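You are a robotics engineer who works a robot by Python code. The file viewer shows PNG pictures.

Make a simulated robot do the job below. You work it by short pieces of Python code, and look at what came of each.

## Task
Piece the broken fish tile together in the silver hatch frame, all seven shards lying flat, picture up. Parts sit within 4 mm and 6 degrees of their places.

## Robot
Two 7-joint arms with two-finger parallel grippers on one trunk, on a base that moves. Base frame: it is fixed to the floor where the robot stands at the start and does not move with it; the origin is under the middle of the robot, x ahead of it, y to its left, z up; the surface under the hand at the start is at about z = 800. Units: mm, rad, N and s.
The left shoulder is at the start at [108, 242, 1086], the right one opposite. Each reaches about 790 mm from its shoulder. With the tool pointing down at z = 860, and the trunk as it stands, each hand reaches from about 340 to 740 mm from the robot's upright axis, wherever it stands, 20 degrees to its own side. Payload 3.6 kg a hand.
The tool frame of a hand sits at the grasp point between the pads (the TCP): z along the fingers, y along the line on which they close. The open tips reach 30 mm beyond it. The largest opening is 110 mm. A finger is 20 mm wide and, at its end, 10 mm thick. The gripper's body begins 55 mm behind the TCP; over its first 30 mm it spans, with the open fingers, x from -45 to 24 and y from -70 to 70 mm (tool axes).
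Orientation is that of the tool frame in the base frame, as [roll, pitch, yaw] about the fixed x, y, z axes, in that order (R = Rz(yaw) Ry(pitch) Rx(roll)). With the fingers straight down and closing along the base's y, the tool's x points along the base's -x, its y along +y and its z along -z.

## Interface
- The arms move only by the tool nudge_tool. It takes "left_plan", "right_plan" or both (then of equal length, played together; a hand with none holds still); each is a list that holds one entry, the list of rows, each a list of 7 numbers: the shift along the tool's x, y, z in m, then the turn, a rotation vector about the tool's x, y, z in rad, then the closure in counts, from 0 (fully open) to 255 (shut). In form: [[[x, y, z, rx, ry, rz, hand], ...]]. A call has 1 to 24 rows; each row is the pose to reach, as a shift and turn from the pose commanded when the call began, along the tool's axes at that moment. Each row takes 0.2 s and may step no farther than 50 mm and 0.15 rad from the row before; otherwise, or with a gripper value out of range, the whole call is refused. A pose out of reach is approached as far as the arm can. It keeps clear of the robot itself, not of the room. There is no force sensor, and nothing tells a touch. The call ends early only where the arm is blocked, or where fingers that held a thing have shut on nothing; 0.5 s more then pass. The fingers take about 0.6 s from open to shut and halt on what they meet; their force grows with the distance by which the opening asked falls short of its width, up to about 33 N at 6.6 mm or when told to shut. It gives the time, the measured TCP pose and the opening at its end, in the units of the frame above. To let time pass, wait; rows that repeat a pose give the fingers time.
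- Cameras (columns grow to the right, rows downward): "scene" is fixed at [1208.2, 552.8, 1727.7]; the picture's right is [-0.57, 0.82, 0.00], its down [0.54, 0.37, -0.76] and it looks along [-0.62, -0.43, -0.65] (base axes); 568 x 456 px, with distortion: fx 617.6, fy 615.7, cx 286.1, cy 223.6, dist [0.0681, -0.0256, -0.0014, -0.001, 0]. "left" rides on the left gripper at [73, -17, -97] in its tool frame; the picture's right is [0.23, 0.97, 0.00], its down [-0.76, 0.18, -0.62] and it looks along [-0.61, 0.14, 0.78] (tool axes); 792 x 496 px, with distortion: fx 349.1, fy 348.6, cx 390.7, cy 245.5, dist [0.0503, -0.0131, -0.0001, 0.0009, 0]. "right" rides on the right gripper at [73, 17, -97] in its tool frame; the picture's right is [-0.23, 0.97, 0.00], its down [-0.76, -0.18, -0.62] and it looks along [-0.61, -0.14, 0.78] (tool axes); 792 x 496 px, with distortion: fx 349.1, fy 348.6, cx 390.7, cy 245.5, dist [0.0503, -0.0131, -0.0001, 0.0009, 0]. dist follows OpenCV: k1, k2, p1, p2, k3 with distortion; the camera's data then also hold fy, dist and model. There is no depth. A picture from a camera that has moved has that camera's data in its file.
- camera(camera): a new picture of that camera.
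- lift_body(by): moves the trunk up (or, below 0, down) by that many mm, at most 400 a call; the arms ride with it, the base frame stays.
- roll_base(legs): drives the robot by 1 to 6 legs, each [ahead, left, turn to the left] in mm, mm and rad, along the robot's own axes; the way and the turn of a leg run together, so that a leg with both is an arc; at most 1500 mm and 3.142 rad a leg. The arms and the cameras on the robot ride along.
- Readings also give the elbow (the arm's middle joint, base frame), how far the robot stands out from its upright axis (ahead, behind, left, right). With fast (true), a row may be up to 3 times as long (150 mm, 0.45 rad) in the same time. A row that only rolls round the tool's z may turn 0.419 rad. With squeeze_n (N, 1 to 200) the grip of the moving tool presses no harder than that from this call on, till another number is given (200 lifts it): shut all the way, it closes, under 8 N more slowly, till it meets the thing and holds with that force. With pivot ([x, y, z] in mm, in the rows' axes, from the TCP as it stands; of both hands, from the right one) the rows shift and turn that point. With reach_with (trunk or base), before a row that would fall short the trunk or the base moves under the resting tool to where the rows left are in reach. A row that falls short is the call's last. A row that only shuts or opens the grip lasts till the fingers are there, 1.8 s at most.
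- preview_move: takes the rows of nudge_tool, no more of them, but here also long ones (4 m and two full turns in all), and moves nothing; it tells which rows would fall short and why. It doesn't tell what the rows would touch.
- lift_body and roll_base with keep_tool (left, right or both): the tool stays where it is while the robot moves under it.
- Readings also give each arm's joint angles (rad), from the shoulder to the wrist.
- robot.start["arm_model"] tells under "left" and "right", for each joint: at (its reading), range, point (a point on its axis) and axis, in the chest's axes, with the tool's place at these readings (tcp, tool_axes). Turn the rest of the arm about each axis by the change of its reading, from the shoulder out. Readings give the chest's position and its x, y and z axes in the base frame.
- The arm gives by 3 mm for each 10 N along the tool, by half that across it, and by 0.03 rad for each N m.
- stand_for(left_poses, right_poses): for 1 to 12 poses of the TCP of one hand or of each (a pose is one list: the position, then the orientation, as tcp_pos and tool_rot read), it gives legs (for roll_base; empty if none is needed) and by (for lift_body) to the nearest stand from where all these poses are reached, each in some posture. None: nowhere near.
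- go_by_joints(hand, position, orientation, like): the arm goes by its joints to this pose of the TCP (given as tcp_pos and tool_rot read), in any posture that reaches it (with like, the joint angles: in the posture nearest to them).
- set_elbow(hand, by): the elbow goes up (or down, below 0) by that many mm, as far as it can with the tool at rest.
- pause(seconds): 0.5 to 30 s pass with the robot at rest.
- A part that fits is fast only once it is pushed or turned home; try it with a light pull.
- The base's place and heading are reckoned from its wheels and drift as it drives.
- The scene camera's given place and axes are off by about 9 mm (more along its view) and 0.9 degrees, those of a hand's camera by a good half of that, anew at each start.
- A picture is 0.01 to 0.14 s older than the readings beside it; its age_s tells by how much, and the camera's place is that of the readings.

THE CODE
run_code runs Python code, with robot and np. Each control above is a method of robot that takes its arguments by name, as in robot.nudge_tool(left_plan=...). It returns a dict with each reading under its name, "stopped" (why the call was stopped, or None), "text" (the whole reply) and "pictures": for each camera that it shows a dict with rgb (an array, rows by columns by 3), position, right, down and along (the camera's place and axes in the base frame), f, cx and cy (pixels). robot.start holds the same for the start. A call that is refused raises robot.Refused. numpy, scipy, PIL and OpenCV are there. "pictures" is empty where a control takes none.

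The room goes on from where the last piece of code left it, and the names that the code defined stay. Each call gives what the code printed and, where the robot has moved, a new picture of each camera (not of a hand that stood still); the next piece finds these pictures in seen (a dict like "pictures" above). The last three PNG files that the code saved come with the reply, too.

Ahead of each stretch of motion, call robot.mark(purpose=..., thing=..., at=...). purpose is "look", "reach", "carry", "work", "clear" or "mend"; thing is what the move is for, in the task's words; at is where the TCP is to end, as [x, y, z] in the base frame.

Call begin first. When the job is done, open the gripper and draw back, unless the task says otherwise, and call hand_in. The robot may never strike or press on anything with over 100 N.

Request:
begin()

```text
The code runs in /workdir/runs/start0.
clock: 0.0
left_tcp_pos: [488.8, 238.2, 1063.8]
left_tool_rot: [3.141, 0.001, -3.141]
left_grip_width: 109.9
left_joint angles: [2.255, 0.853, -1.595, 1.817, 2.733, -2.246, 1.806]
left_elbow: [316.0, 455.8, 1180.1]
right_tcp_pos: [454.4, -190.9, 1138.1]
right_tool_rot: [-3.141, -0.002, -3.14]
right_grip_width: 109.8
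right_joint angles: [2.505, 0.721, -1.665, 1.772, -1.819, 2.285, -2.873]
right_elbow: [307.2, -423.7, 1243.1]
trunk travel left (down, up): [-204.0, 559.0]
robot x, y, heading: [-0.9, 1.5, 0.001]
stands out: [544.0, 270.0, 523.0, 492.0]
chest position: [90.4, -0.1, 1090.3]
chest axes: [[0.9688, 0.0, -0.2477], [0.0, 1.0, 0.0], [0.2477, 0.0, 0.9688]]
at 0 s; pictures: scene, right, left
```

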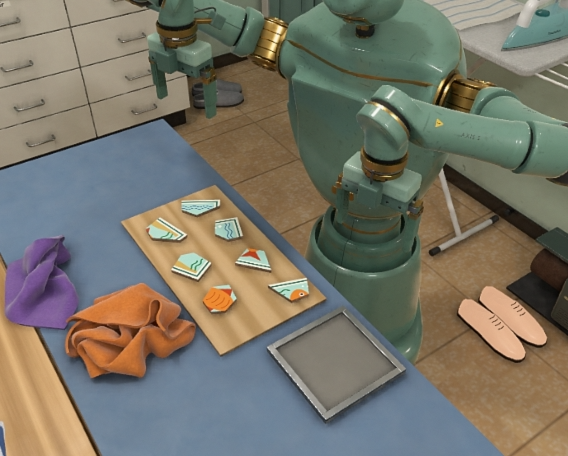

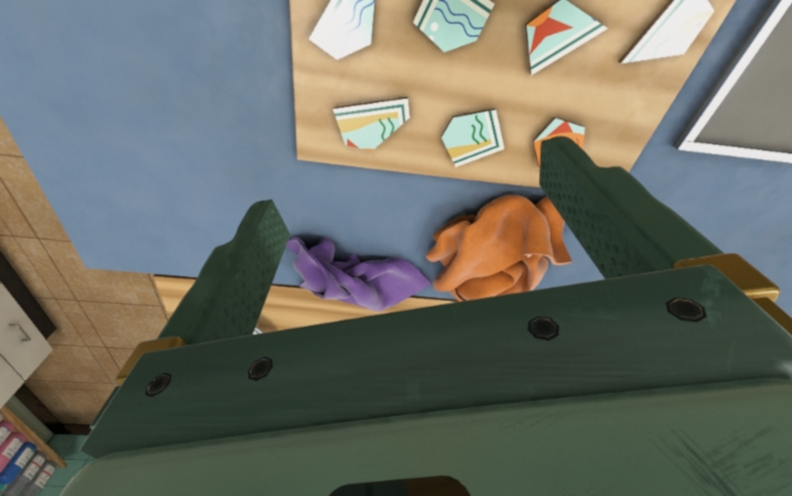

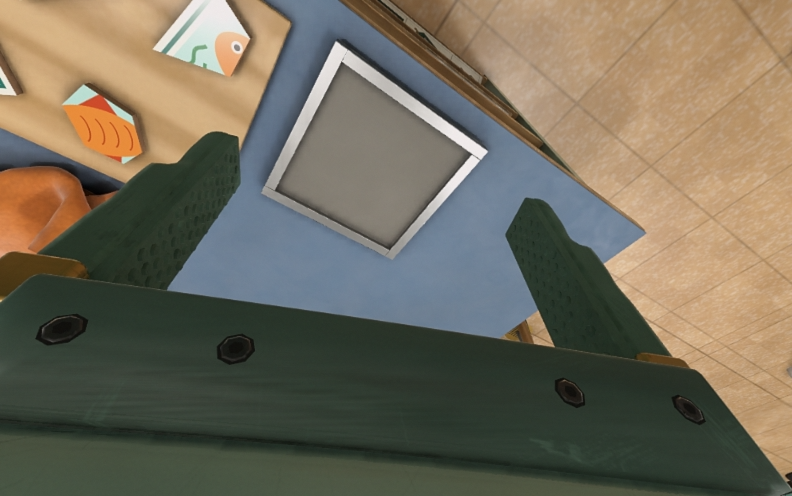

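```python
import cv2, json
from PIL import Image
S=robot.start
print(S.keys())
for k,v in S.items():
    if k not in('pictures','text'): print(k,v)
for k,p in S['pictures'].items():
    print(k,{a:(b if a!='rgb' else b.shape) for a,b in p.items()})
import os; print(os.getcwd(), os.listdir('.'))
```

```text
dict_keys(['stopped', 'text', 'clock', 'left_tcp_pos', 'left_tool_rot', 'left_grip_width', 'left_joint angles', 'left_elbow', 'right_tcp_pos', 'right_tool_rot', 'right_grip_width', 'right_joint angles', 'right_elbow', 'trunk travel left (down, up)', 'robot x, y, heading', 'stands out', 'chest position', 'chest axes', 'pictures', 'arm_model'])
stopped None
clock 0.0
left_tcp_pos [488.8, 238.2, 1063.8]
left_tool_rot [3.141, 0.001, -3.141]
left_grip_width 109.9
left_joint angles [2.255, 0.853, -1.595, 1.817, 2.733, -2.246, 1.806]
left_elbow [316.0, 455.8, 1180.1]
right_tcp_pos [454.4, -190.9, 1138.1]
right_tool_rot [-3.141, -0.002, -3.14]
right_grip_width 109.8
right_joint angles [2.505, 0.721, -1.665, 1.772, -1.819, 2.285, -2.873]
right_elbow [307.2, -423.7, 1243.1]
trunk travel left (down, up) [-204.0, 559.0]
robot x, y, heading [-0.9, 1.5, 0.001]
stands out [544.0, 270.0, 523.0, 492.0]
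chest position [90.4, -0.1, 1090.3]
chest axes [[0.9688, 0.0, -0.2477], [0.0, 1.0, 0.0], [0.2477, 0.0, 0.9688]]
arm_model {'left': {'at': [2.25531, 0.85277, -1.59575, 1.81671, 2.73284, -2.24554, 1.80589], 'range': [[-1.15192, 2.96706], [-0.40143, 2.56563], [-2.56563, 2.56563], [0.03491, 2.51327], [-2.86234, 2.86234], [-2.86234, 2.86234], [-3.00197, 3.00197]], 'point': [[19.3, 173.7, 0.1], [19.3, 241.7, 0.1], [66.9, 312.2, 39.1], [195.6, 457.5, 143.4], [256.4, 398.4, 189.9], [345.8, 237.6, 256.9], [359.4, 237.6, 203.6]], 'axis': [[0.0, -1.0, 0.0], [-0.6329, 0.0, 0.7743], [-0.5094, -0.7531, -0.4164], [0.6181, 0.0164, -0.7859], [-0.4566, 0.8213, -0.342], [-0.9398, 0.2015, 0.2761], [-0.2476, 0.0, 0.9689]], 'slides': [False, False, False, False, False, False, False], 'tcp': [392.9, 237.6, 72.8], 'tool_axes': [[-0.9689, -0.0003, -0.2476], [-0.0003, 1.0, -0.0001], [0.2476, 0.0, -0.9689]]}, 'right': {'at': [2.50455, 0.72012, -1.66557, 1.77099, -1.81916, 2.28446, -2.87351], 'range': [[-1.15192, 2.96706], [-0.40143, 2.56563], [-2.56563, 2.56563], [0.03491, 2.51327], [-2.86234, 2.86234], [-2.86234, 2.86234], [-3.00197, 3.00197]], 'point': [[19.3, -173.7, 0.1], [19.3, -241.7, 0.1], [61.1, -303.5, 56.7], [172.2, -425.7, 202.5], [221.6, -360.5, 254.1], [293.7, -191.2, 321.1], [307.3, -191.2, 267.8]], 'axis': [[0.0, -1.0, 0.0], [0.8043, 0.0, -0.5943], [0.4467, -0.6596, 0.6045], [-0.7636, 0.0711, 0.6418], [0.3681, 0.8645, 0.3422], [-0.0986, 0.8349, -0.5415], [0.2474, -0.0002, -0.9689]], 'slides': [False, False, False, False, False, False, False], 'tcp': [340.7, -191.2, 137.0], 'tool_axes': [[-0.9689, -0.0001, -0.2474], [-0.0001, 1.0, -0.0002], [0.2474, -0.0002, -0.9689]]}}
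scene {'position': array([1208.2,  552.8, 1727.7]), 'right': array([-0.5689,  0.8224,  0.    ]), 'down': array([ 0.5375,  0.3718, -0.7569]), 'along': array([-0.6225, -0.4306, -0.6535]), 'f': 617.6, 'cx': 286.1, 'cy': 223.6, 'fy': 615.7, 'dist': array([ 0.0681, -0.0256, -0.0014, -0.001 ,  0.    ]), 'model': 'radial', 'age_s': 0.02, 'rgb': (456, 568, 3)}
right {'position': array([ 381.1, -174.4, 1236. ]), 'right': array([ 2.262e-01,  9.741e-01, -2.000e-04]), 'down': array([ 0.7626, -0.177 ,  0.6221]), 'along': array([ 0.606 , -0.1409, -0.7829]), 'f': 349.1, 'cx': 390.7, 'cy': 245.5, 'fy': 348.6, 'dist': array([ 0.0503, -0.0131, -0.0001,  0.0009,  0.    ]), 'model': 'radial', 'age_s': 0.043, 'rgb': (496, 792, 3)}
left {'position': array([ 416.4,  221.1, 1160.5]), 'right': array([-2.275e-01,  9.738e-01, -2.000e-04]), 'down': array([0.761 , 0.1779, 0.624 ]), 'along': array([ 0.6076,  0.1417, -0.7815]), 'f': 349.1, 'cx': 390.7, 'cy': 245.5, 'fy': 348.6, 'dist': array([ 0.0503, -0.0131, -0.0001,  0.0009,  0.    ]), 'model': 'radial', 'age_s': 0.047, 'rgb': (496, 792, 3)}
/workdir/runs/start0 ['now.json', '.link', '.new', '.mark', '.shown', 'printed.txt', 'pics']
at 0 s; pictures: none, as the robot has not moved
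```

```python
from scipy.spatial.transform import Rotation as Rot
def Kof(p): return np.array([[p['f'],0,p['cx']],[0,p['fy'],p['cy']],[0,0,1.]])
def Rc(p): return np.array([p['right'],p['down'],p['along']])
def proj(p,P):
    P=np.asarray(P,float); sh=P.shape[:-1]
    Q=(P.reshape(-1,3)-p['position'])@Rc(p).T
    z=np.maximum(Q[:,2],1e-3)
    x=Q[:,0]/z;y=Q[:,1]/z
    k1,k2,p1,p2,k3=p['dist']; r2=np.minimum(x*x+y*y,3.0)
    d=1+k1*r2+k2*r2*r2+k3*r2**3
    xd=x*d+2*p1*x*y+p2*(r2+2*x*x); yd=y*d+p1*(r2+2*y*y)+2*p2*x*y
    return np.stack([p['f']*xd+p['cx'],p['fy']*yd+p['cy']],-1).reshape(sh+(2,))
def ray(p,uv):
    uv=np.asarray(uv,float).reshape(-1,1,2)
    n=cv2.undistortPointsIter(uv,Kof(p),np.array(p['dist']),None,None,(3,50,1e-9)).reshape(-1,2)
    d=np.c_[n,np.ones(len(n))]@Rc(p)
    return d/np.linalg.norm(d,axis=1)[:,None]
def back(p,uv,z):
    d=ray(p,uv); t=(z-p['position'][2])/d[:,2]
    return p['position']+d*t[:,None]
def tri(obs):
    A=np.zeros((3,3));b=np.zeros(3)
    for p,uv in obs:
        d=ray(p,uv)[0];M=np.eye(3)-np.outer(d,d);A+=M;b+=M@p['position']
    X=np.linalg.solve(A,b)
    return X,[np.round(proj(p,X)-uv,1) for p,uv in obs]
def ortho(p,z,x0,x1,y0,y1,s=2.0,interp=cv2.INTER_CUBIC):
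    # up = +x, left = +y
    xs=x1-np.arange(int((x1-x0)*s))/s; ys=y1-np.arange(int((y1-y0)*s))/s
    X,Y=np.meshgrid(xs,ys,indexing='ij')
    uv=proj(p,np.stack([X,Y,np.full_like(X,z)],-1)).astype(np.float32)
    return cv2.remap(p['rgb'],uv[...,0],uv[...,1],interp)
def grid(im,x0,x1,y0,y1,s,step=50):
    im=im.copy()
    for x in range(int(np.ceil(x0/step)*step),int(x1)+1,step):
        r=int((x1-x)*s); cv2.line(im,(0,r),(12,r),(255,255,0),1); cv2.putText(im,str(x),(14,r+4),0,0.4,(255,255,0),1)
        for y in range(int(np.ceil(y0/step)*step),int(y1)+1,step):
            cv2.drawMarker(im,(int((y1-y)*s),r),(255,0,255),0,5,1)
    for y in range(int(np.ceil(y0/step)*step),int(y1)+1,step):
        c=int((y1-y)*s); cv2.line(im,(c,0),(c,12),(255,255,0),1); cv2.putText(im,str(y),(c-12,24),0,0.4,(255,255,0),1)
    return im
def save(im,n): Image.fromarray(im).save(n)
def crop(p,u0,v0,u1,v1,k=4):
    return cv2.resize(p['rgb'][v0:v1,u0:u1],None,fx=k,fy=k,interpolation=cv2.INTER_CUBIC)
P0=S['pictures']
save(crop(P0['scene'],110,170,420,430,4),'a.png')
save(crop(P0['right'],280,0,792,200,3),'b.png')
save(crop(P0['left'],0,0,510,280,3),'c.png')
```

```text
at 0 s; pictures: a.png, b.png, c.png
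```

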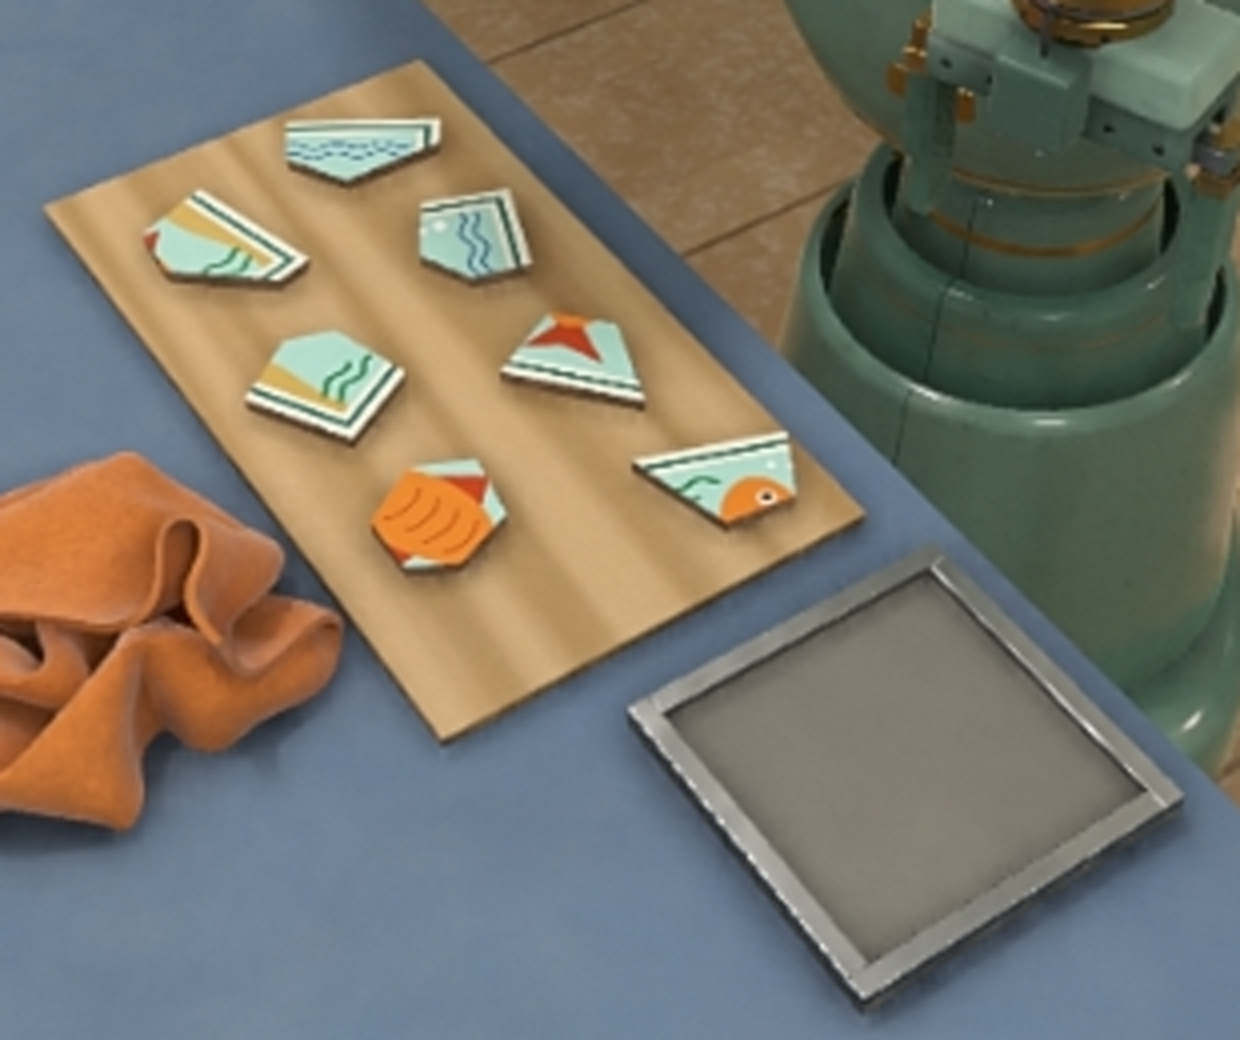

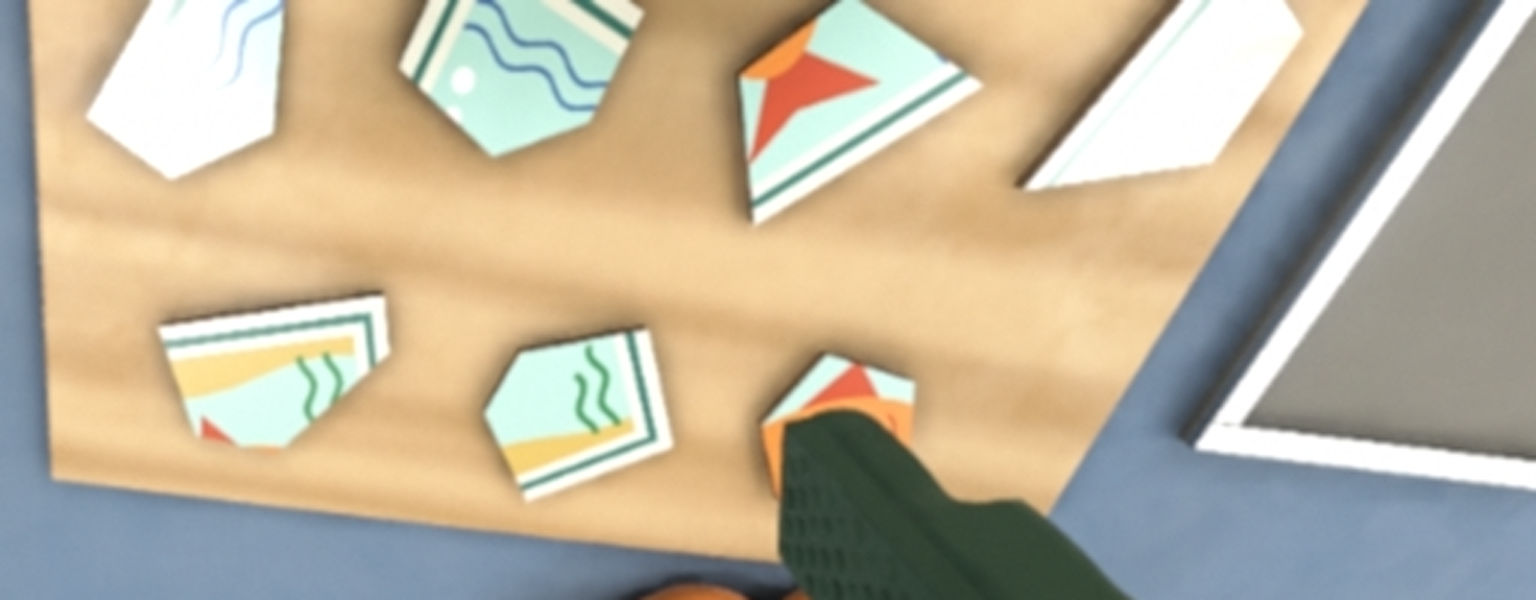

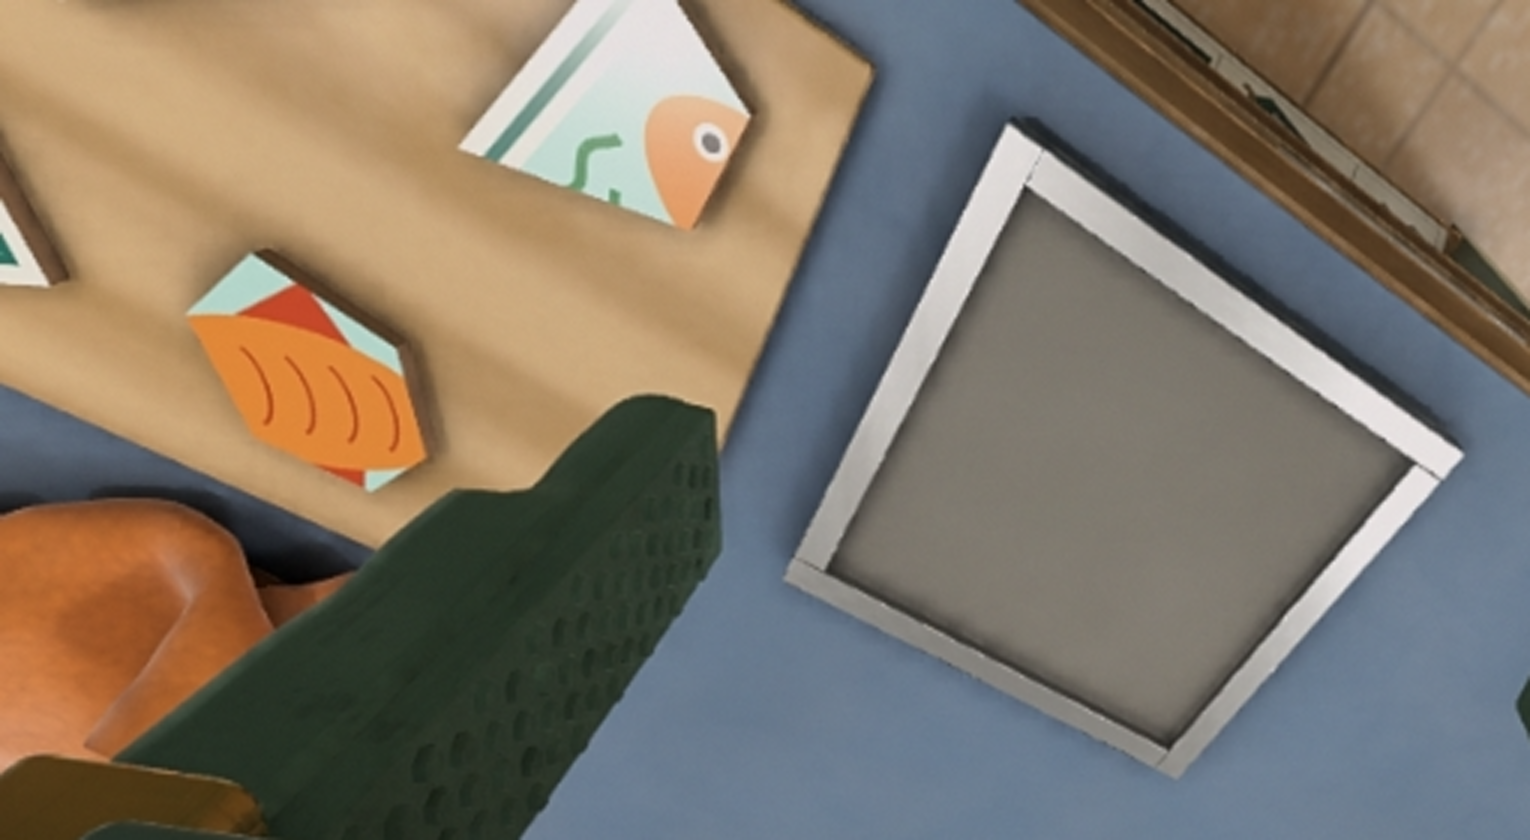

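```python
def cs(u,v,u0,v0,k): return np.array([u0+(u+.5)/k-.5,v0+(v+.5)/k-.5])
sc=lambda u,v:(P0['scene'],cs(u,v,110,170,4))
rr=lambda u,v:(P0['right'],cs(u,v,280,0,3))
ll=lambda u,v:(P0['left'],cs(u,v,0,0,3))
for n,o in dict(fo1=[sc(630,708),rr(1196,446),ll(785,577)],fo2=[sc(862,998),ll(1177,779)],fo3=[sc(1184,797),ll(1463,453)],fo4=[sc(933,549),ll(1009,121)],
  head=[sc(633,463),rr(1026,189),ll(459,148)],head2=[sc(724,524),rr(1212,161),ll(691,230)],head3=[sc(796,497),rr(1303,34),ll(750,116)],board=[sc(865,514),ll(873,68)],board2=[sc(45,208),rr(53,478)],tail=[sc(502,369),rr(756,225)],bl=[sc(307,259),rr(384,295)]).items():
    X,e=tri(o);print(n,X.round(1),e)
for c,n in (('scene','a'),('right','b'),('left','c')):
    a=(330,700,-330,400); save(grid(ortho(P0[c],810,*a,2),*a,2),n+'.png')
```

```text
fo1 [641.1 124.6 816.7] [array([ 2.8, -0.2]), array([-3.7,  3.7]), array([-0.8, -0.9])]
fo2 [708.1 288.2 815.3] [array([1.6, 0.4]), array([-2. ,  0.3])]
fo3 [541.1 351.1 813.9] [array([ 1.1, -0. ]), array([-1.9,  0.3])]
fo4 [478.3 185.3 812. ] [array([0.9, 0.3]), array([-2.1,  0.2])]
head [520.   38.5 822.2] [array([ 2.6, -0.1]), array([-4. ,  3.4]), array([-1.7,  0.4])]
head2 [526.6  98.5 820.6] [array([ 2.7, -0.2]), array([-4.3,  3.5]), array([-2.1,  0.1])]
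head3 [492.7 116.6 821. ] [array([ 1.8, -0.2]), array([-3.1,  2.3]), array([-1.7,  0.5])]
board [475.4 145.3 808.8] [array([1.3, 0.5]), array([-3.3,  0.1])]
board2 [ 546.9 -343.1  818.3] [array([4.4, 1.8]), array([-5.2,  6. ])]
tail [508.4 -53.8 828.1] [array([ 2.5, -0.3]), array([-3.9,  4.4])]
bl [ 502.2 -188.8  829.8] [array([4. , 0.4]), array([-4.9,  6.6])]
at 0 s; pictures: a.png, b.png, c.png
```

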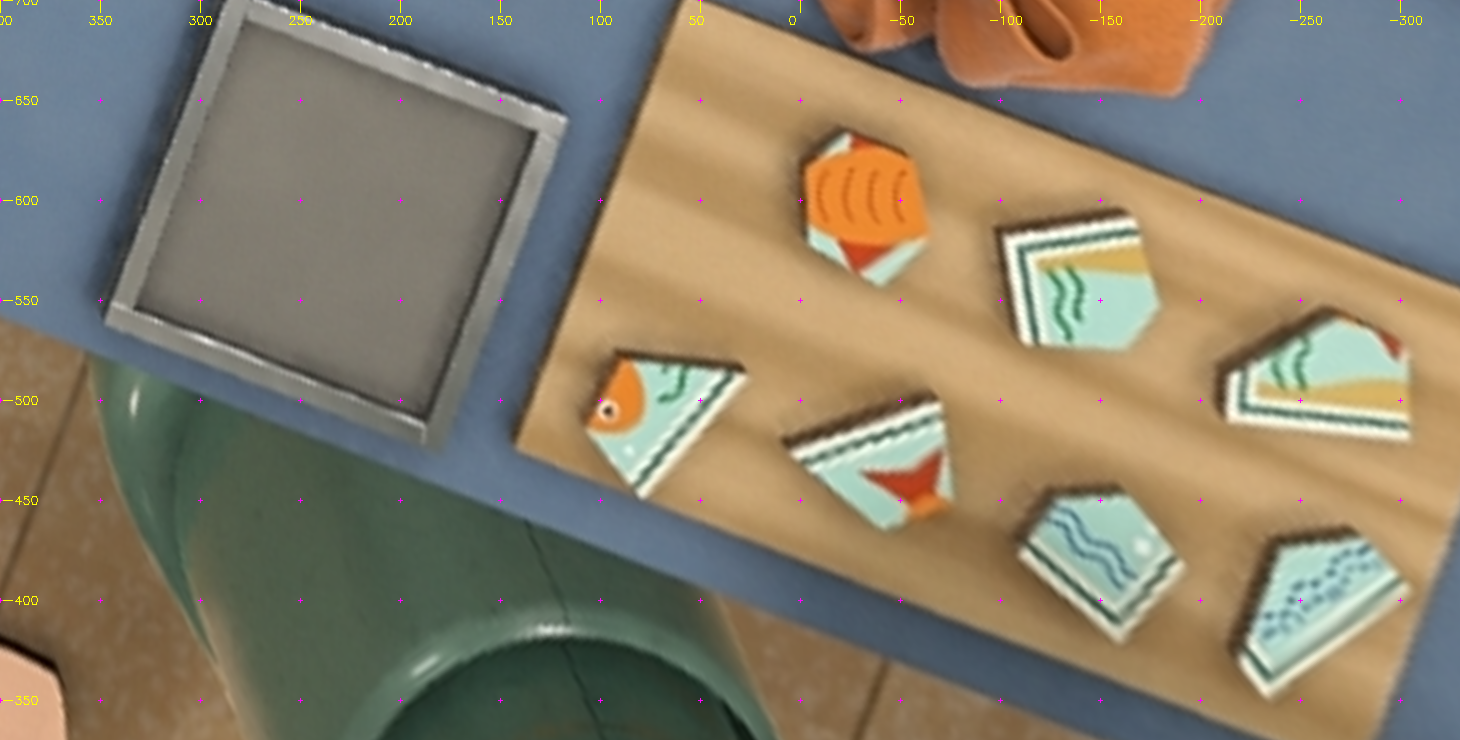

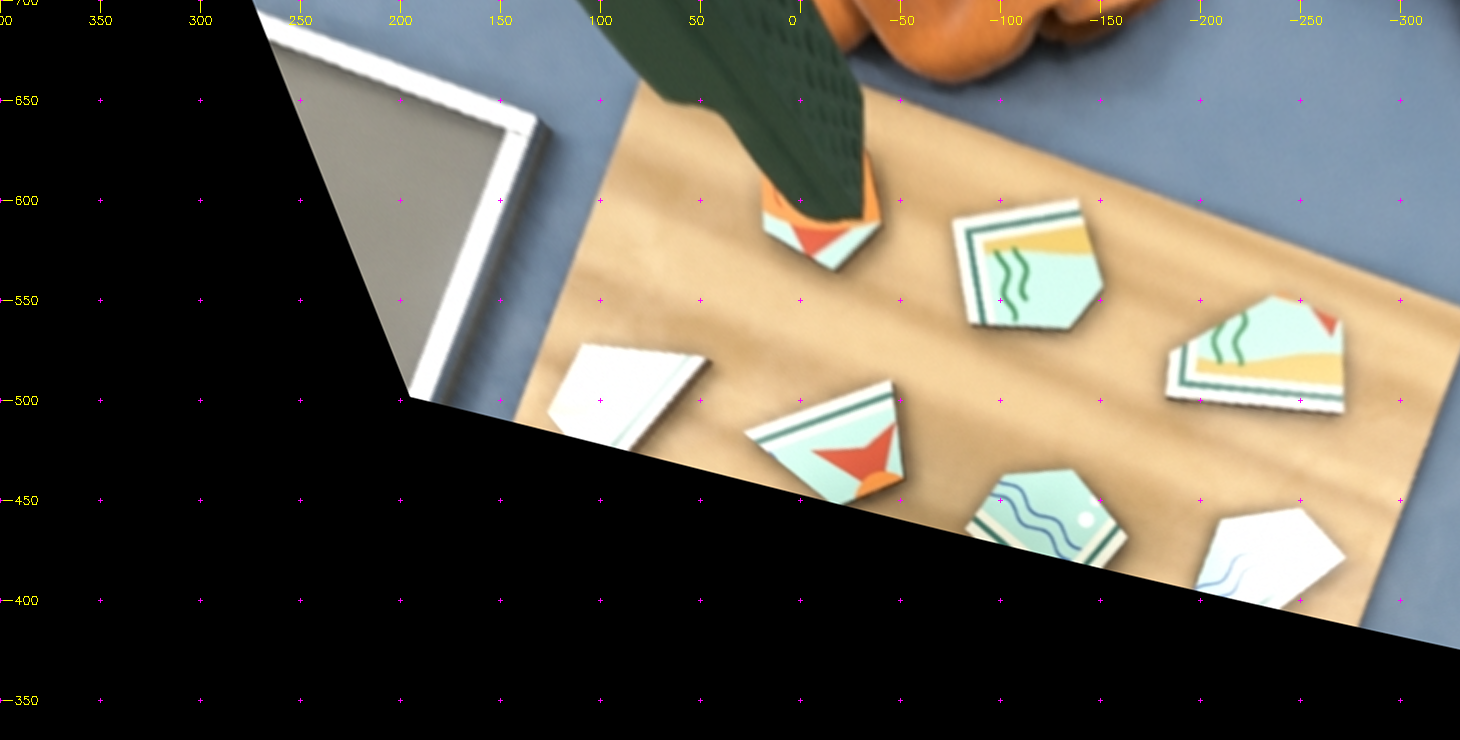

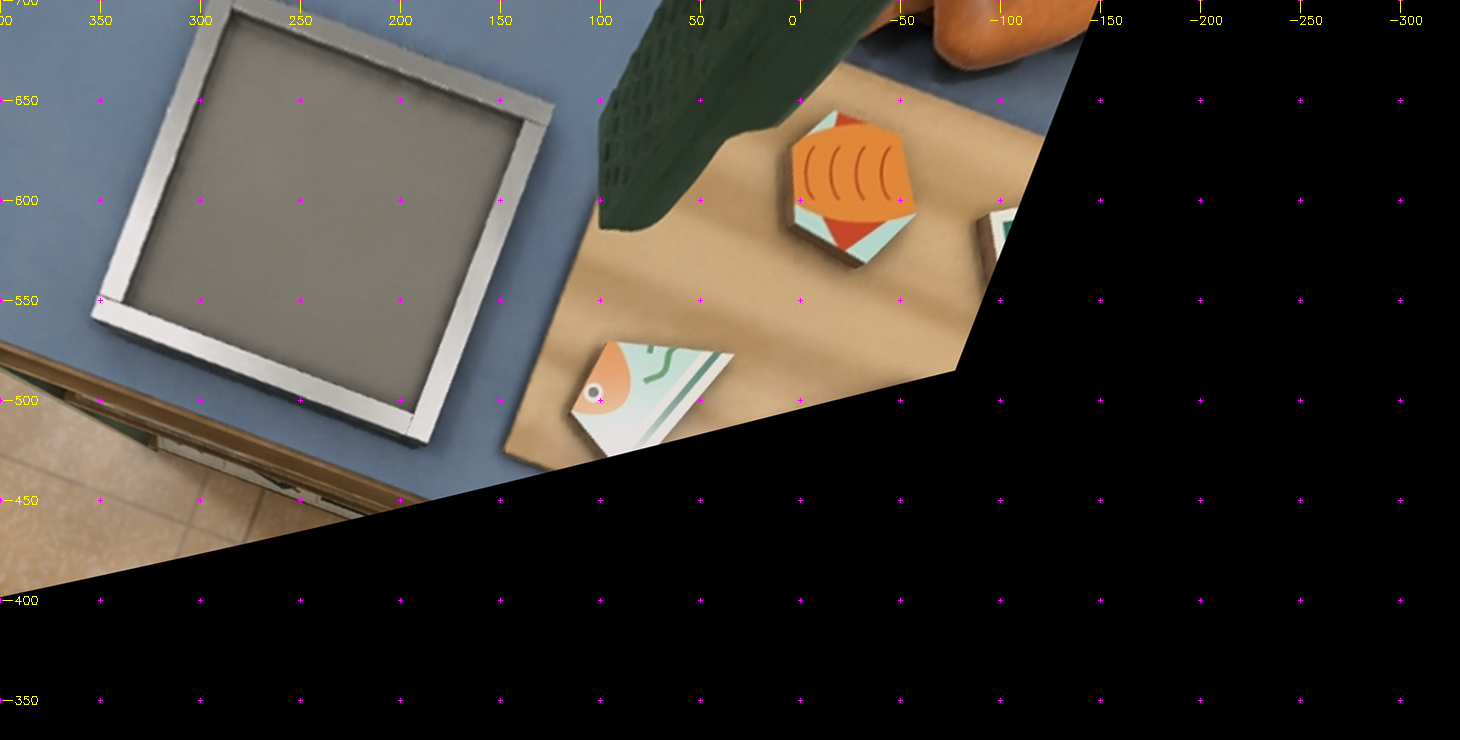

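```python
save(crop(P0['scene'],140,190,320,320,8),'a.png')
save(np.hstack([crop(P0['left'],160,110,260,240,7),crop(P0['left'],490,180,590,310,7)]),'b.png')
save(np.hstack([crop(P0['left'],50,70,160,180,7),crop(P0['left'],340,170,450,280,7)]),'c.png')
```

```text
at 0 s; pictures: a.png, b.png, c.png
```

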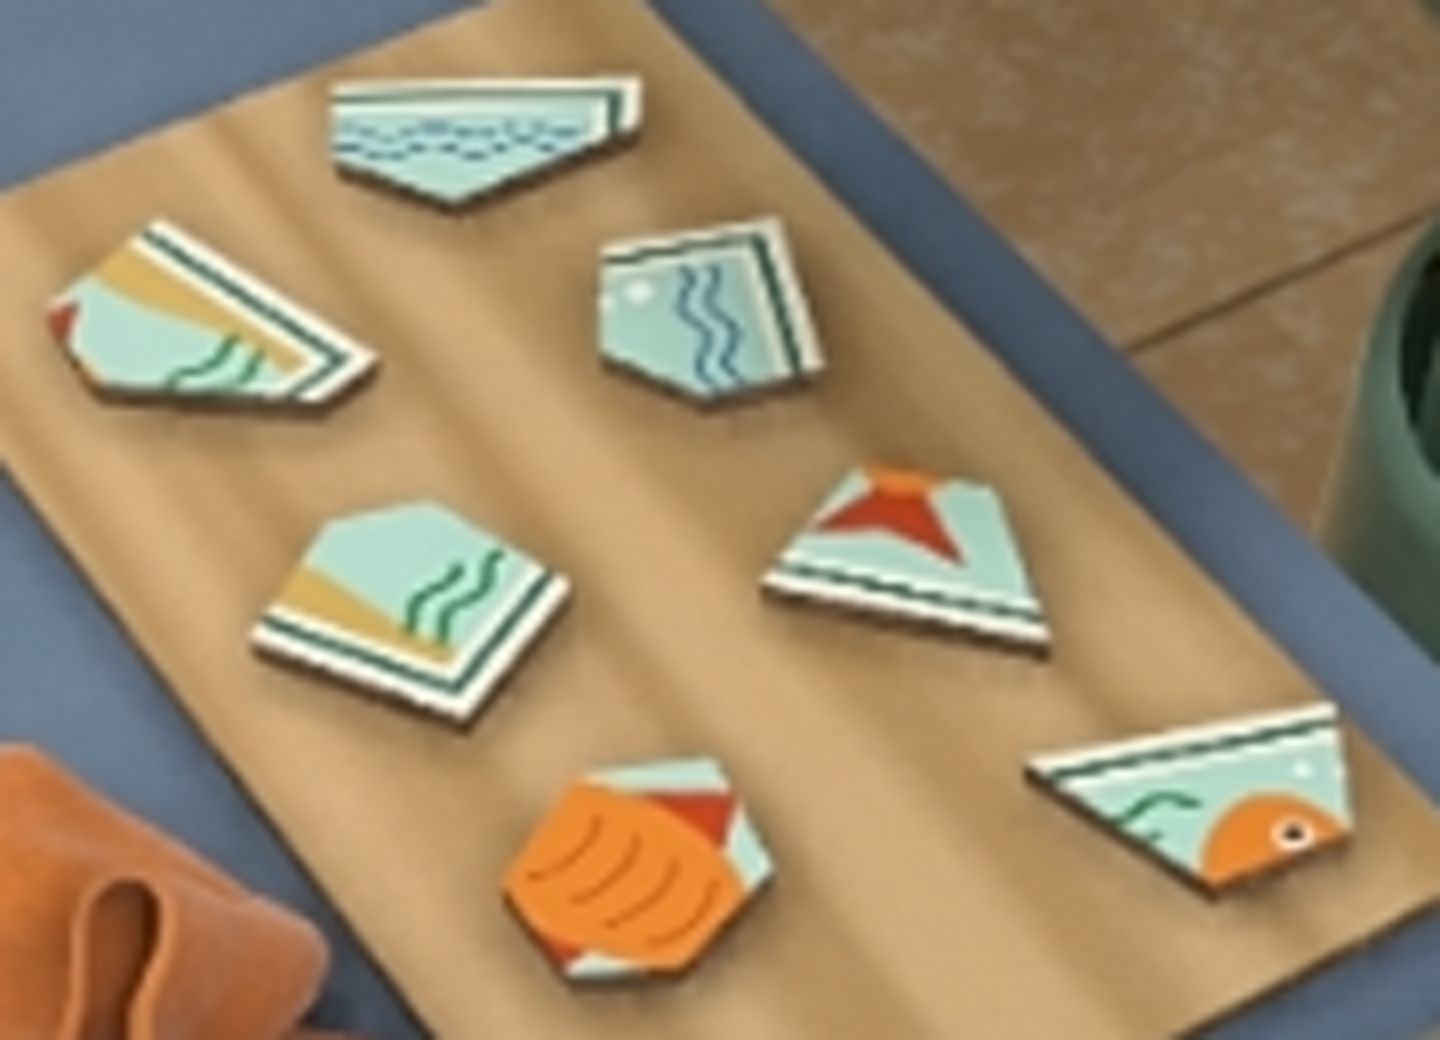

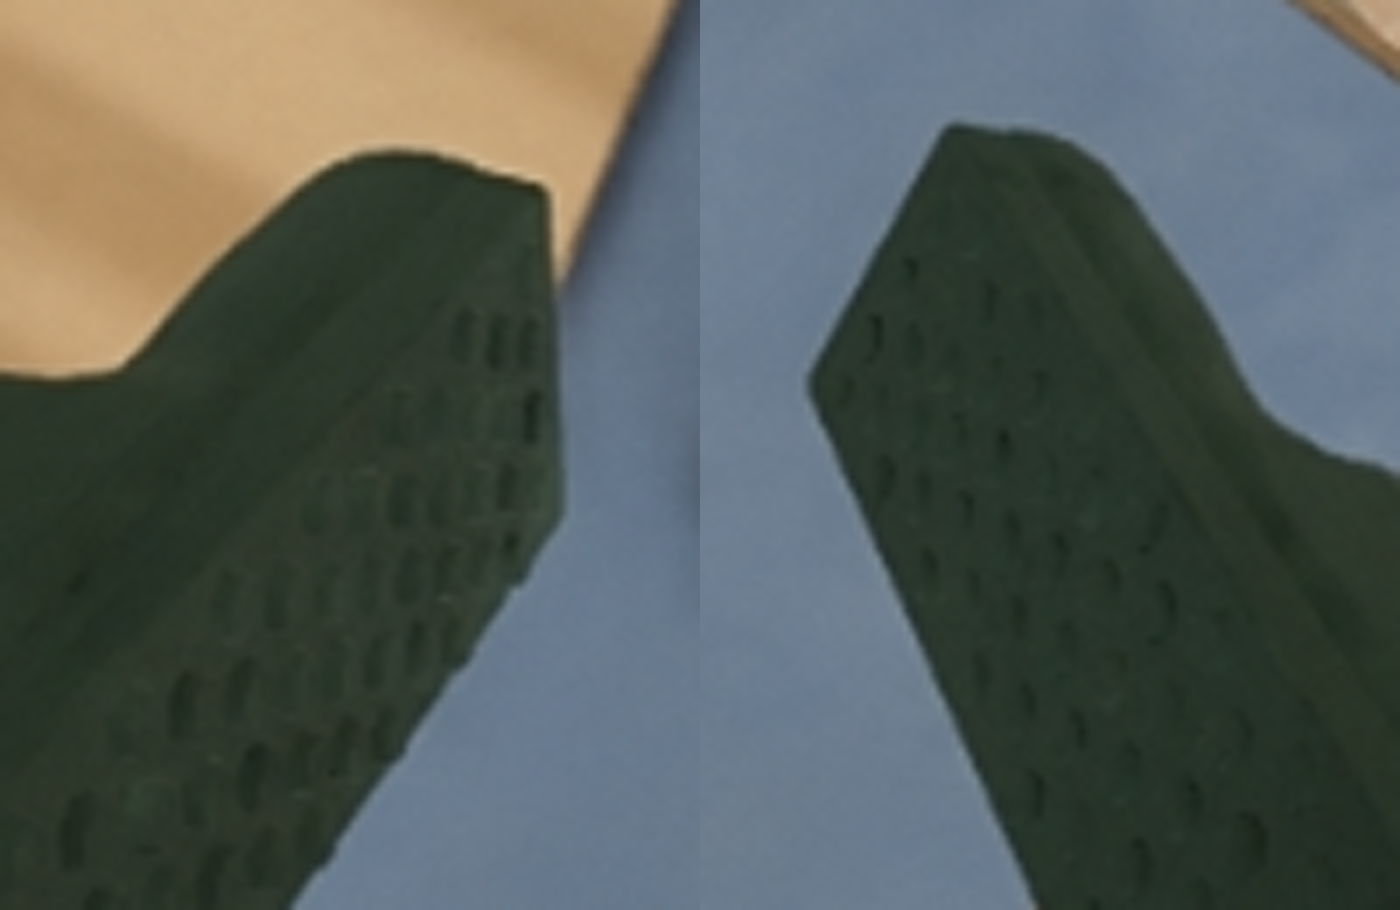

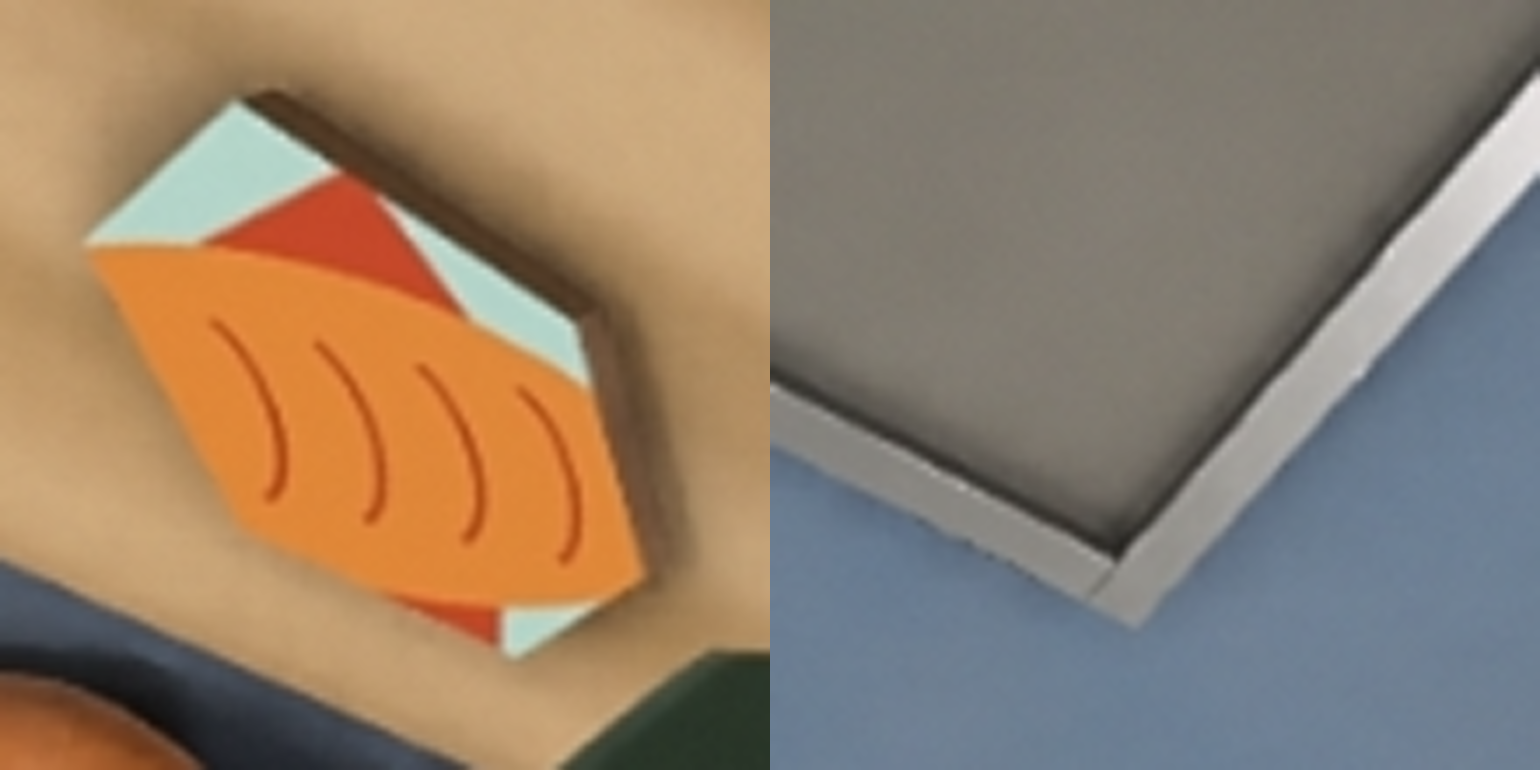

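```python
from scipy.optimize import least_squares
TOP=dict(C='BL b hb hl1 l1',B='b BR r1 hr1 hb',E='r1 r2 hr2 hr1',G='r2 TR t ht hr2',F='t TL l2 hl2 ht',D='l2 l1 hl1 hl2',A='hb hr1 hr2 ht hl2 hl1')
TOP={k:v.split() for k,v in TOP.items()}
s8=dict(C=[(380,355),(155,217),(47,308),(98,385),(325,402)],B=[(248,636),(465,719),(571,581),(428,500),(330,521)],E=[(760,579),(1053,644),(992,486),(862,464)],
G=[(640,124),(641,76),(331,85),(331,159),(453,202)],F=[(826,366),(778,216),(602,247),(600,346),(704,397)],D=[(1335,702),(1026,759),(1213,885),(1353,829)],A=[(566,970),(503,882),(575,778),(716,758),(773,865),(680,966)])
r3=dict(C=[(384,295),(158,327),(199,441),(284,450),(390,353)],B=[(526,501),(674,445),(647,328),(519,353),(484,412)],E=[(756,225),(984,85),None,(741,75)],G=[None,None,(87,118),(172,181),(273,132)],F=[(645,13),None,(399,67),(494,157),(589,123)],D=[None,(1026,189),(1212,161),(1303,34)],A=[None,None,(762,423),(829,353),(915,382),None])
obs=[]
for k in TOP:
    for i,q in enumerate(s8[k]): obs.append(('scene',(k,i),cs(*q,140,190,8)))
    for i,q in enumerate(r3[k]):
        if q: obs.append(('right',(k,i),cs(*q,280,0,3)))
for i,q in enumerate([(514,660),(243,528),(84,244),(236,98),(576,323),(645,577)]): obs.append(('left',('A',i),cs(*q,50,70,7)))
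for key,q in [(('D',1),(459,148)),(('D',2),(691,230)),(('D',3),(750,116)),(('B',1),(51,286))]: obs.append(('left',key,cs(*q,0,0,3)))
for i,(a,b) in enumerate([((630,708),(785,577)),((862,998),(1177,779)),((1184,797),(1463,453)),((933,549),(1009,121))]):
    obs.append(('scene',('fo',i),sc(*a)[1])); obs.append(('left',('fo',i),ll(*b)[1]))
obs.append(('right',('fo',0),rr(1196,446)[1]))
keys=sorted({o[1] for o in obs}); ki={k:i for i,k in enumerate(keys)}
def adj(p,d):
    q=dict(p);R=Rot.from_rotvec(d[3:]).as_matrix()
    q['position']=p['position']+d[:3]
    for a in('right','down','along'): q[a]=R@p[a]
    return q
cams=['scene','right','left']
x0=np.r_[np.zeros(18),815,812,np.concatenate([back(P0['scene'],[o[2] for o in obs if o[1]==k and o[0]=='scene'][0],815)[0,:2] for k in keys])]
def res(x):
    C={c:adj(P0[c],x[6*i:6*i+6]) for i,c in enumerate(cams)}
    r=[]
    for c,k,uv in obs:
        X=np.r_[x[20+2*ki[k]:22+2*ki[k]],x[19] if k[0]=='fo' else x[18]]
        r+=list((proj(C[c],X)-uv)/0.4)
    r+=list(x[:18]/np.r_[[6]*3,[.01]*3,[3]*3,[.006]*3,[3]*3,[.006]*3])
    return np.array(r)
so=least_squares(res,x0,x_scale='jac'); x=so.x
print(x[:18].reshape(3,6).round(4),x[18:20],np.sqrt(np.mean(so.fun**2)),np.sqrt(np.diag(np.linalg.inv(so.jac.T@so.jac)))[18:20])
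W0={k:np.array([x[20+2*ki[(k,i)]:22+2*ki[(k,i)]] for i in range(len(TOP[k]) if k in TOP else 4)]) for k in list(TOP)+['fo']}
CAM0={c:adj(P0[c],x[6*i:6*i+6]) for i,c in enumerate(cams)}; zt0,zf0=x[18:20]; d_scene=x[:6].copy()
for k,v in W0.items(): print(k,v.round(1).tolist(),np.linalg.norm(np.roll(v,-1,0)-v,axis=1).round(1))
fi=back(CAM0['left'],[ll(*q)[1] for q in [(826,571),(1168,750),(1414,464),(1027,185)]],zf0);print(fi,np.linalg.norm(np.roll(fi,-1,0)-fi,axis=1))
# thickness
def height(p,top,bot,z):
    X=back(p,top,z)[0]; hs=np.arange(0,20,.1); e=[np.linalg.norm(proj(p,X-[0,0,h])-bot) for h in hs]; return hs[np.argmin(e)],min(e)
print(height(CAM0['left'],cs(236,98,50,70,7),cs(277,90,50,70,7),zt0),height(CAM0['left'],cs(576,323,50,70,7),cs(606,311,50,70,7),zt0))
print('rim in',height(CAM0['left'],cs(1117-770,562,340,170,7),cs(1122-770,546,340,170,7),zf0),'rim out',height(CAM0['left'],ll(1009,121)[1],ll(1020,114)[1],zf0))
```

```text
[[-6.0321e+00 -2.5437e+00 -7.5193e+00  1.4200e-02  1.4000e-03  3.9000e-03]
 [-1.5429e+00 -4.6761e+00  5.7355e+00  9.0000e-04 -2.3000e-03  6.0000e-04]
 [ 3.0510e+00  5.3122e+00 -3.8557e+00  2.7000e-03  5.0000e-03 -2.0000e-04]] [814.64878148 811.32970356] 0.6265971402427715 [3.28088838 3.38385759]
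C [[502.0, -186.8], [493.9, -276.2], [541.4, -274.2], [553.9, -240.5], [524.1, -188.3]] [89.7 47.5 36.  60.1 22.1]
B [[601.0, -142.7], [590.0, -79.0], [538.2, -88.5], [536.3, -138.5], [557.0, -155.1]] [64.6 52.7 50.  26.5 45.7]
E [[510.1, -48.4], [483.9, 25.3], [446.1, -21.7], [460.8, -54.7]] [78.2 60.3 36.1 49.7]
G [[383.6, -193.4], [366.4, -207.2], [421.5, -276.9], [446.5, -254.2], [440.0, -214.4]] [22.  88.8 33.8 40.3 60.2]
F [[435.6, -85.9], [392.5, -136.1], [431.3, -167.6], [465.3, -139.7], [462.9, -105.8]] [66.2 50.  43.9 34.  33.7]
D [[459.3, 96.0], [521.4, 44.7], [527.8, 105.9], [493.9, 123.6]] [80.5 61.6 38.3 44.2]
A [[640.2, -4.1], [627.2, -35.4], [589.4, -43.4], [565.2, -19.1], [585.4, 15.2], [622.2, 16.6]] [33.8 38.7 34.4 39.9 36.8 27.4]
fo [[643.4, 131.9], [706.8, 296.3], [541.1, 358.6], [478.7, 193.7]] [176.2 177.  176.3 175.9]
[[637.42968218 146.22881496 811.32970356]
 [692.41305496 289.11406855 811.32970356]
 [548.57986113 343.54467613 811.32970356]
 [493.22138758 200.73026465 811.32970356]] [153.09920632 153.78777159 153.16826277 154.16368005]
(np.float64(7.300000000000001), np.float64(1.0356974675472066)) (np.float64(6.6000000000000005), np.float64(0.6748919700704572))
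rim in (np.float64(4.6000000000000005), np.float64(0.744201847025242)) rim out (np.float64(17.2), np.float64(1.7411099774864123))
at 0 s; pictures: none, as the robot has not moved
```

```python
def R2(a): return np.array([[np.cos(a),-np.sin(a)],[np.sin(a),np.cos(a)]])
def fit2(A,B):
    a=A-A.mean(0);b=B-B.mean(0); th=np.arctan2((a[:,0]*b[:,1]-a[:,1]*b[:,0]).sum(),(a*b).sum())
    return np.r_[B.mean(0)-R2(th)@A.mean(0),th]
def ap(T,A): return np.asarray(A)@R2(T[2]).T+T[:2]
def wrap(a): return (a+np.pi)%(2*np.pi)-np.pi
h=76
N=dict(BL=(-h,-h),BR=(h,-h),TR=(h,h),TL=(-h,h),b=(12,-h),r1=(h,-24),r2=(h,54),t=(-11,h),l2=(-h,26),l1=(-h,-54),hb=(6,-30),hr1=(28,-14),hr2=(28,22),ht=(-8,42),hl2=(-33,19),hl1=(-28,-20))
N={k:np.array(v,float) for k,v in N.items()}
for it in range(50):
    L={k:ap(fit2(W0[k],np.array([N[n] for n in TOP[k]])),W0[k]) for k in TOP}
    for n in N:
        if n not in('BL','BR','TR','TL'): N[n]=np.mean([L[k][TOP[k].index(n)] for k in TOP if n in TOP[k]],0)
def cent(P):
    Q=np.roll(P,-1,0);c=P[:,0]*Q[:,1]-P[:,1]*Q[:,0];return ((P+Q)*c[:,None]).sum(0)/(3*c.sum())
s=5;im=np.zeros((900,900,3),np.uint8)
U,V=np.meshgrid((np.arange(900)-450)/s,(450-np.arange(900))/s)
px=lambda P:np.c_[450+s*np.atleast_2d(P)[:,0],450-s*np.atleast_2d(P)[:,1]].round().astype(np.int32)
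T0={}
for k in TOP:
    T=T0[k]=fit2(L[k],W0[k]); Pw=ap(T,np.stack([U,V],-1)); uv=proj(CAM0['scene'],np.dstack([Pw,np.full_like(U,zt0)])).astype(np.float32)
    m=cv2.fillPoly(np.zeros((900,900),np.uint8),[px(L[k])],1)>0
    im[m]=cv2.remap(P0['scene']['rgb'],uv[...,0],uv[...,1],cv2.INTER_CUBIC)[m]
    print(k,L[k].round(1).tolist(),'rot',np.degrees(T[2]).round(1),'c',cent(L[k]).round(1),cent(W0[k]).round(1))
def grasps(k,P):
    n=len(P);c=cent(P);out=[]
    for i in range(n):
        a,b=P[i],P[(i+1)%n];l=np.linalg.norm(b-a);t=(b-a)/l;nn=np.array([-t[1],t[0]])
        d=(P-a)@nn;j=np.argmax(d);sj=(P[j]-a)@t
        ang=[np.degrees(np.arcsin(abs((P[q%n]-P[j])@nn)/np.linalg.norm(P[q%n]-P[j]))) for q in(j-1,j+1)]
        print('  ',k,'edge',TOP[k][i],TOP[k][(i+1)%n],'len %.0f'%l,'vs',TOP[k][j],'w %.1f s %.1f com_s %.1f'%(d[j],sj,(c-a)@t),'adj(+s,-s)',np.round(ang,0),'dir %.0f'%np.degrees(np.arctan2(nn[1],nn[0])))
for k in TOP:
    cv2.polylines(im,[px(L[k])],True,(0,0,0),1); cv2.putText(im,k,tuple(map(int,px(cent(L[k]))[0])),0,1,(0,0,0),2); grasps(k,L[k])
save(im,'a.png')
```

```text
C [[-71.6, -68.9], [16.0, -88.2], [20.0, -40.8], [-11.8, -24.1], [-67.4, -47.2]] rot -82.8 c [-20.3 -56.5] [ 520.7 -236.2]
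B [[9.4, -86.6], [71.5, -69.2], [56.8, -18.6], [6.8, -21.8], [-7.5, -44.1]] rot 84.1 c [ 31.2 -50.5] [ 567.3 -117.3]
E [[45.4, -26.5], [52.5, 51.4], [-1.5, 24.6], [-2.0, -11.6]] rot 24.7 c [26.7 10.2] [477.7 -22.9]
G [[65.5, 47.8], [71.1, 69.1], [-14.6, 92.2], [-21.2, 59.1], [7.7, 31.1]] rot 143.4 c [20.7 61.2] [ 411.6 -230.9]
F [[-8.9, 91.5], [-71.1, 68.7], [-52.5, 22.2], [-9.3, 30.1], [5.1, 60.9]] rot 29.2 c [-31.1  55.8] [ 433.7 -127.8]
D [[-43.5, 32.7], [-54.3, -47.1], [1.1, -20.2], [-1.8, 17.9]] rot 58.1 c [-27.5  -5.6] [500.3  89.4]
A [[1.8, -30.9], [-27.6, -14.0], [-30.7, 24.5], [-3.4, 45.5], [28.0, 20.9], [24.6, -15.7]] rot 97.4 c [-1.5  6.5] [603.5 -12.2]
   C edge BL b len 90 vs hl1 w 56.6 s 48.8 com_s 47.5 adj(+s,-s) [15. 35.] dir 78
   C edge b hb len 47 vs BL w 89.0 s 11.8 com_s 28.5 adj(+s,-s) [ 6. 82.] dir 175
   C edge hb hl1 len 36 vs BL w 67.5 s 68.1 com_s 28.3 adj(+s,-s) [73. 15.] dir -118
   C edge hl1 l1 len 60 vs b w 69.8 s -1.2 com_s 20.2 adj(+s,-s) [35. 63.] dir -67
   C edge l1 BL len 22 vs b w 89.7 s 24.1 com_s 0.1 adj(+s,-s) [89.  6.] dir -11
   B edge b BR len 65 vs hr1 w 63.0 s 15.0 com_s 30.7 adj(+s,-s) [12. 42.] dir 106
   B edge BR r1 len 53 vs hb w 68.9 s 46.2 com_s 29.3 adj(+s,-s) [49.  5.] dir -164
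   B edge r1 hr1 len 50 vs b w 64.8 s 51.7 com_s 27.6 adj(+s,-s) [72. 12.] dir -86
   B edge hr1 hb len 27 vs BR w 80.0 s 4.7 com_s 10.9 adj(+s,-s) [42. 49.] dir -33
   B edge hb b len 46 vs r1 w 69.2 s 0.1 com_s 20.2 adj(+s,-s) [ 5. 72.] dir 22
   E edge r1 r2 len 78 vs hr2 w 51.4 s 46.6 com_s 34.9 adj(+s,-s) [58.  4.] dir 175
   E edge r2 hr2 len 60 vs r1 w 66.6 s 41.0 com_s 41.4 adj(+s,-s) [44. 58.] dir -64
   E edge hr2 hr1 len 36 vs r2 w 53.7 s -27.5 com_s 14.0 adj(+s,-s) [ 4. 63.] dir -1
   E edge hr1 r1 len 50 vs r2 w 76.4 s 33.0 com_s 20.8 adj(+s,-s) [78. 44.] dir 73
   G edge r2 TR len 22 vs t w 88.8 s 22.6 com_s 1.6 adj(+s,-s) [90.  3.] dir 165
   G edge TR t len 89 vs hr2 w 53.2 s 51.3 com_s 46.6 adj(+s,-s) [29. 31.] dir -105
   G edge t ht len 34 vs TR w 88.6 s 5.9 com_s 23.5 adj(+s,-s) [ 3. 86.] dir -11
   G edge ht hr2 len 40 vs TR w 71.4 s 59.4 com_s 28.7 adj(+s,-s) [61. 29.] dir 46
   G edge hr2 r2 len 60 vs t w 65.0 s -4.4 com_s 20.9 adj(+s,-s) [31. 63.] dir 106
   F edge t TL len 66 vs hl2 w 57.5 s 21.5 com_s 33.1 adj(+s,-s) [10. 45.] dir -70
   F edge TL l2 len 50 vs ht w 67.9 s 35.5 com_s 26.8 adj(+s,-s) [47.  3.] dir 22
   F edge l2 hl2 len 44 vs t w 60.4 s 55.3 com_s 27.1 adj(+s,-s) [76. 10.] dir 100
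   F edge hl2 ht len 34 vs TL w 72.3 s 8.7 com_s 14.0 adj(+s,-s) [45. 47.] dir 155
   F edge ht t len 34 vs l2 w 68.5 s -11.0 com_s 10.5 adj(+s,-s) [ 3. 76.] dir -155
   D edge l2 l1 len 80 vs hl1 w 51.3 s 46.5 com_s 35.8 adj(+s,-s) [56. 12.] dir -8
   D edge l1 hl1 len 62 vs l2 w 67.1 s 44.5 com_s 42.2 adj(+s,-s) [45. 56.] dir 116
   D edge hl1 hl2 len 38 vs l1 w 57.3 s -22.5 com_s 16.7 adj(+s,-s) [12. 69.] dir -176
   D edge hl2 l2 len 44 vs l1 w 78.8 s 27.7 com_s 16.3 adj(+s,-s) [78. 45.] dir -110
   A edge hb hr1 len 34 vs hb w 0.0 s 0.0 com_s 21.5 adj(+s,-s) [63.  0.] dir -120
   A edge hr1 hr2 len 39 vs hr1 w 0.0 s 0.0 com_s 18.4 adj(+s,-s) [56.  0.] dir -175
   A edge hr2 ht len 34 vs ht w 0.0 s 34.4 com_s 12.2 adj(+s,-s) [ 0. 75.] dir 128
   A edge ht hl2 len 40 vs ht w 0.0 s 0.0 com_s 25.4 adj(+s,-s) [75.  0.] dir 52
   A edge hl2 hl1 len 37 vs hl2 w 0.0 s 0.0 com_s 17.0 adj(+s,-s) [57.  0.] dir -5
   A edge hl1 hb len 27 vs hl1 w 0.0 s 0.0 com_s 9.5 adj(+s,-s) [51.  0.] dir -56
at 0 s; pictures: a.png
```

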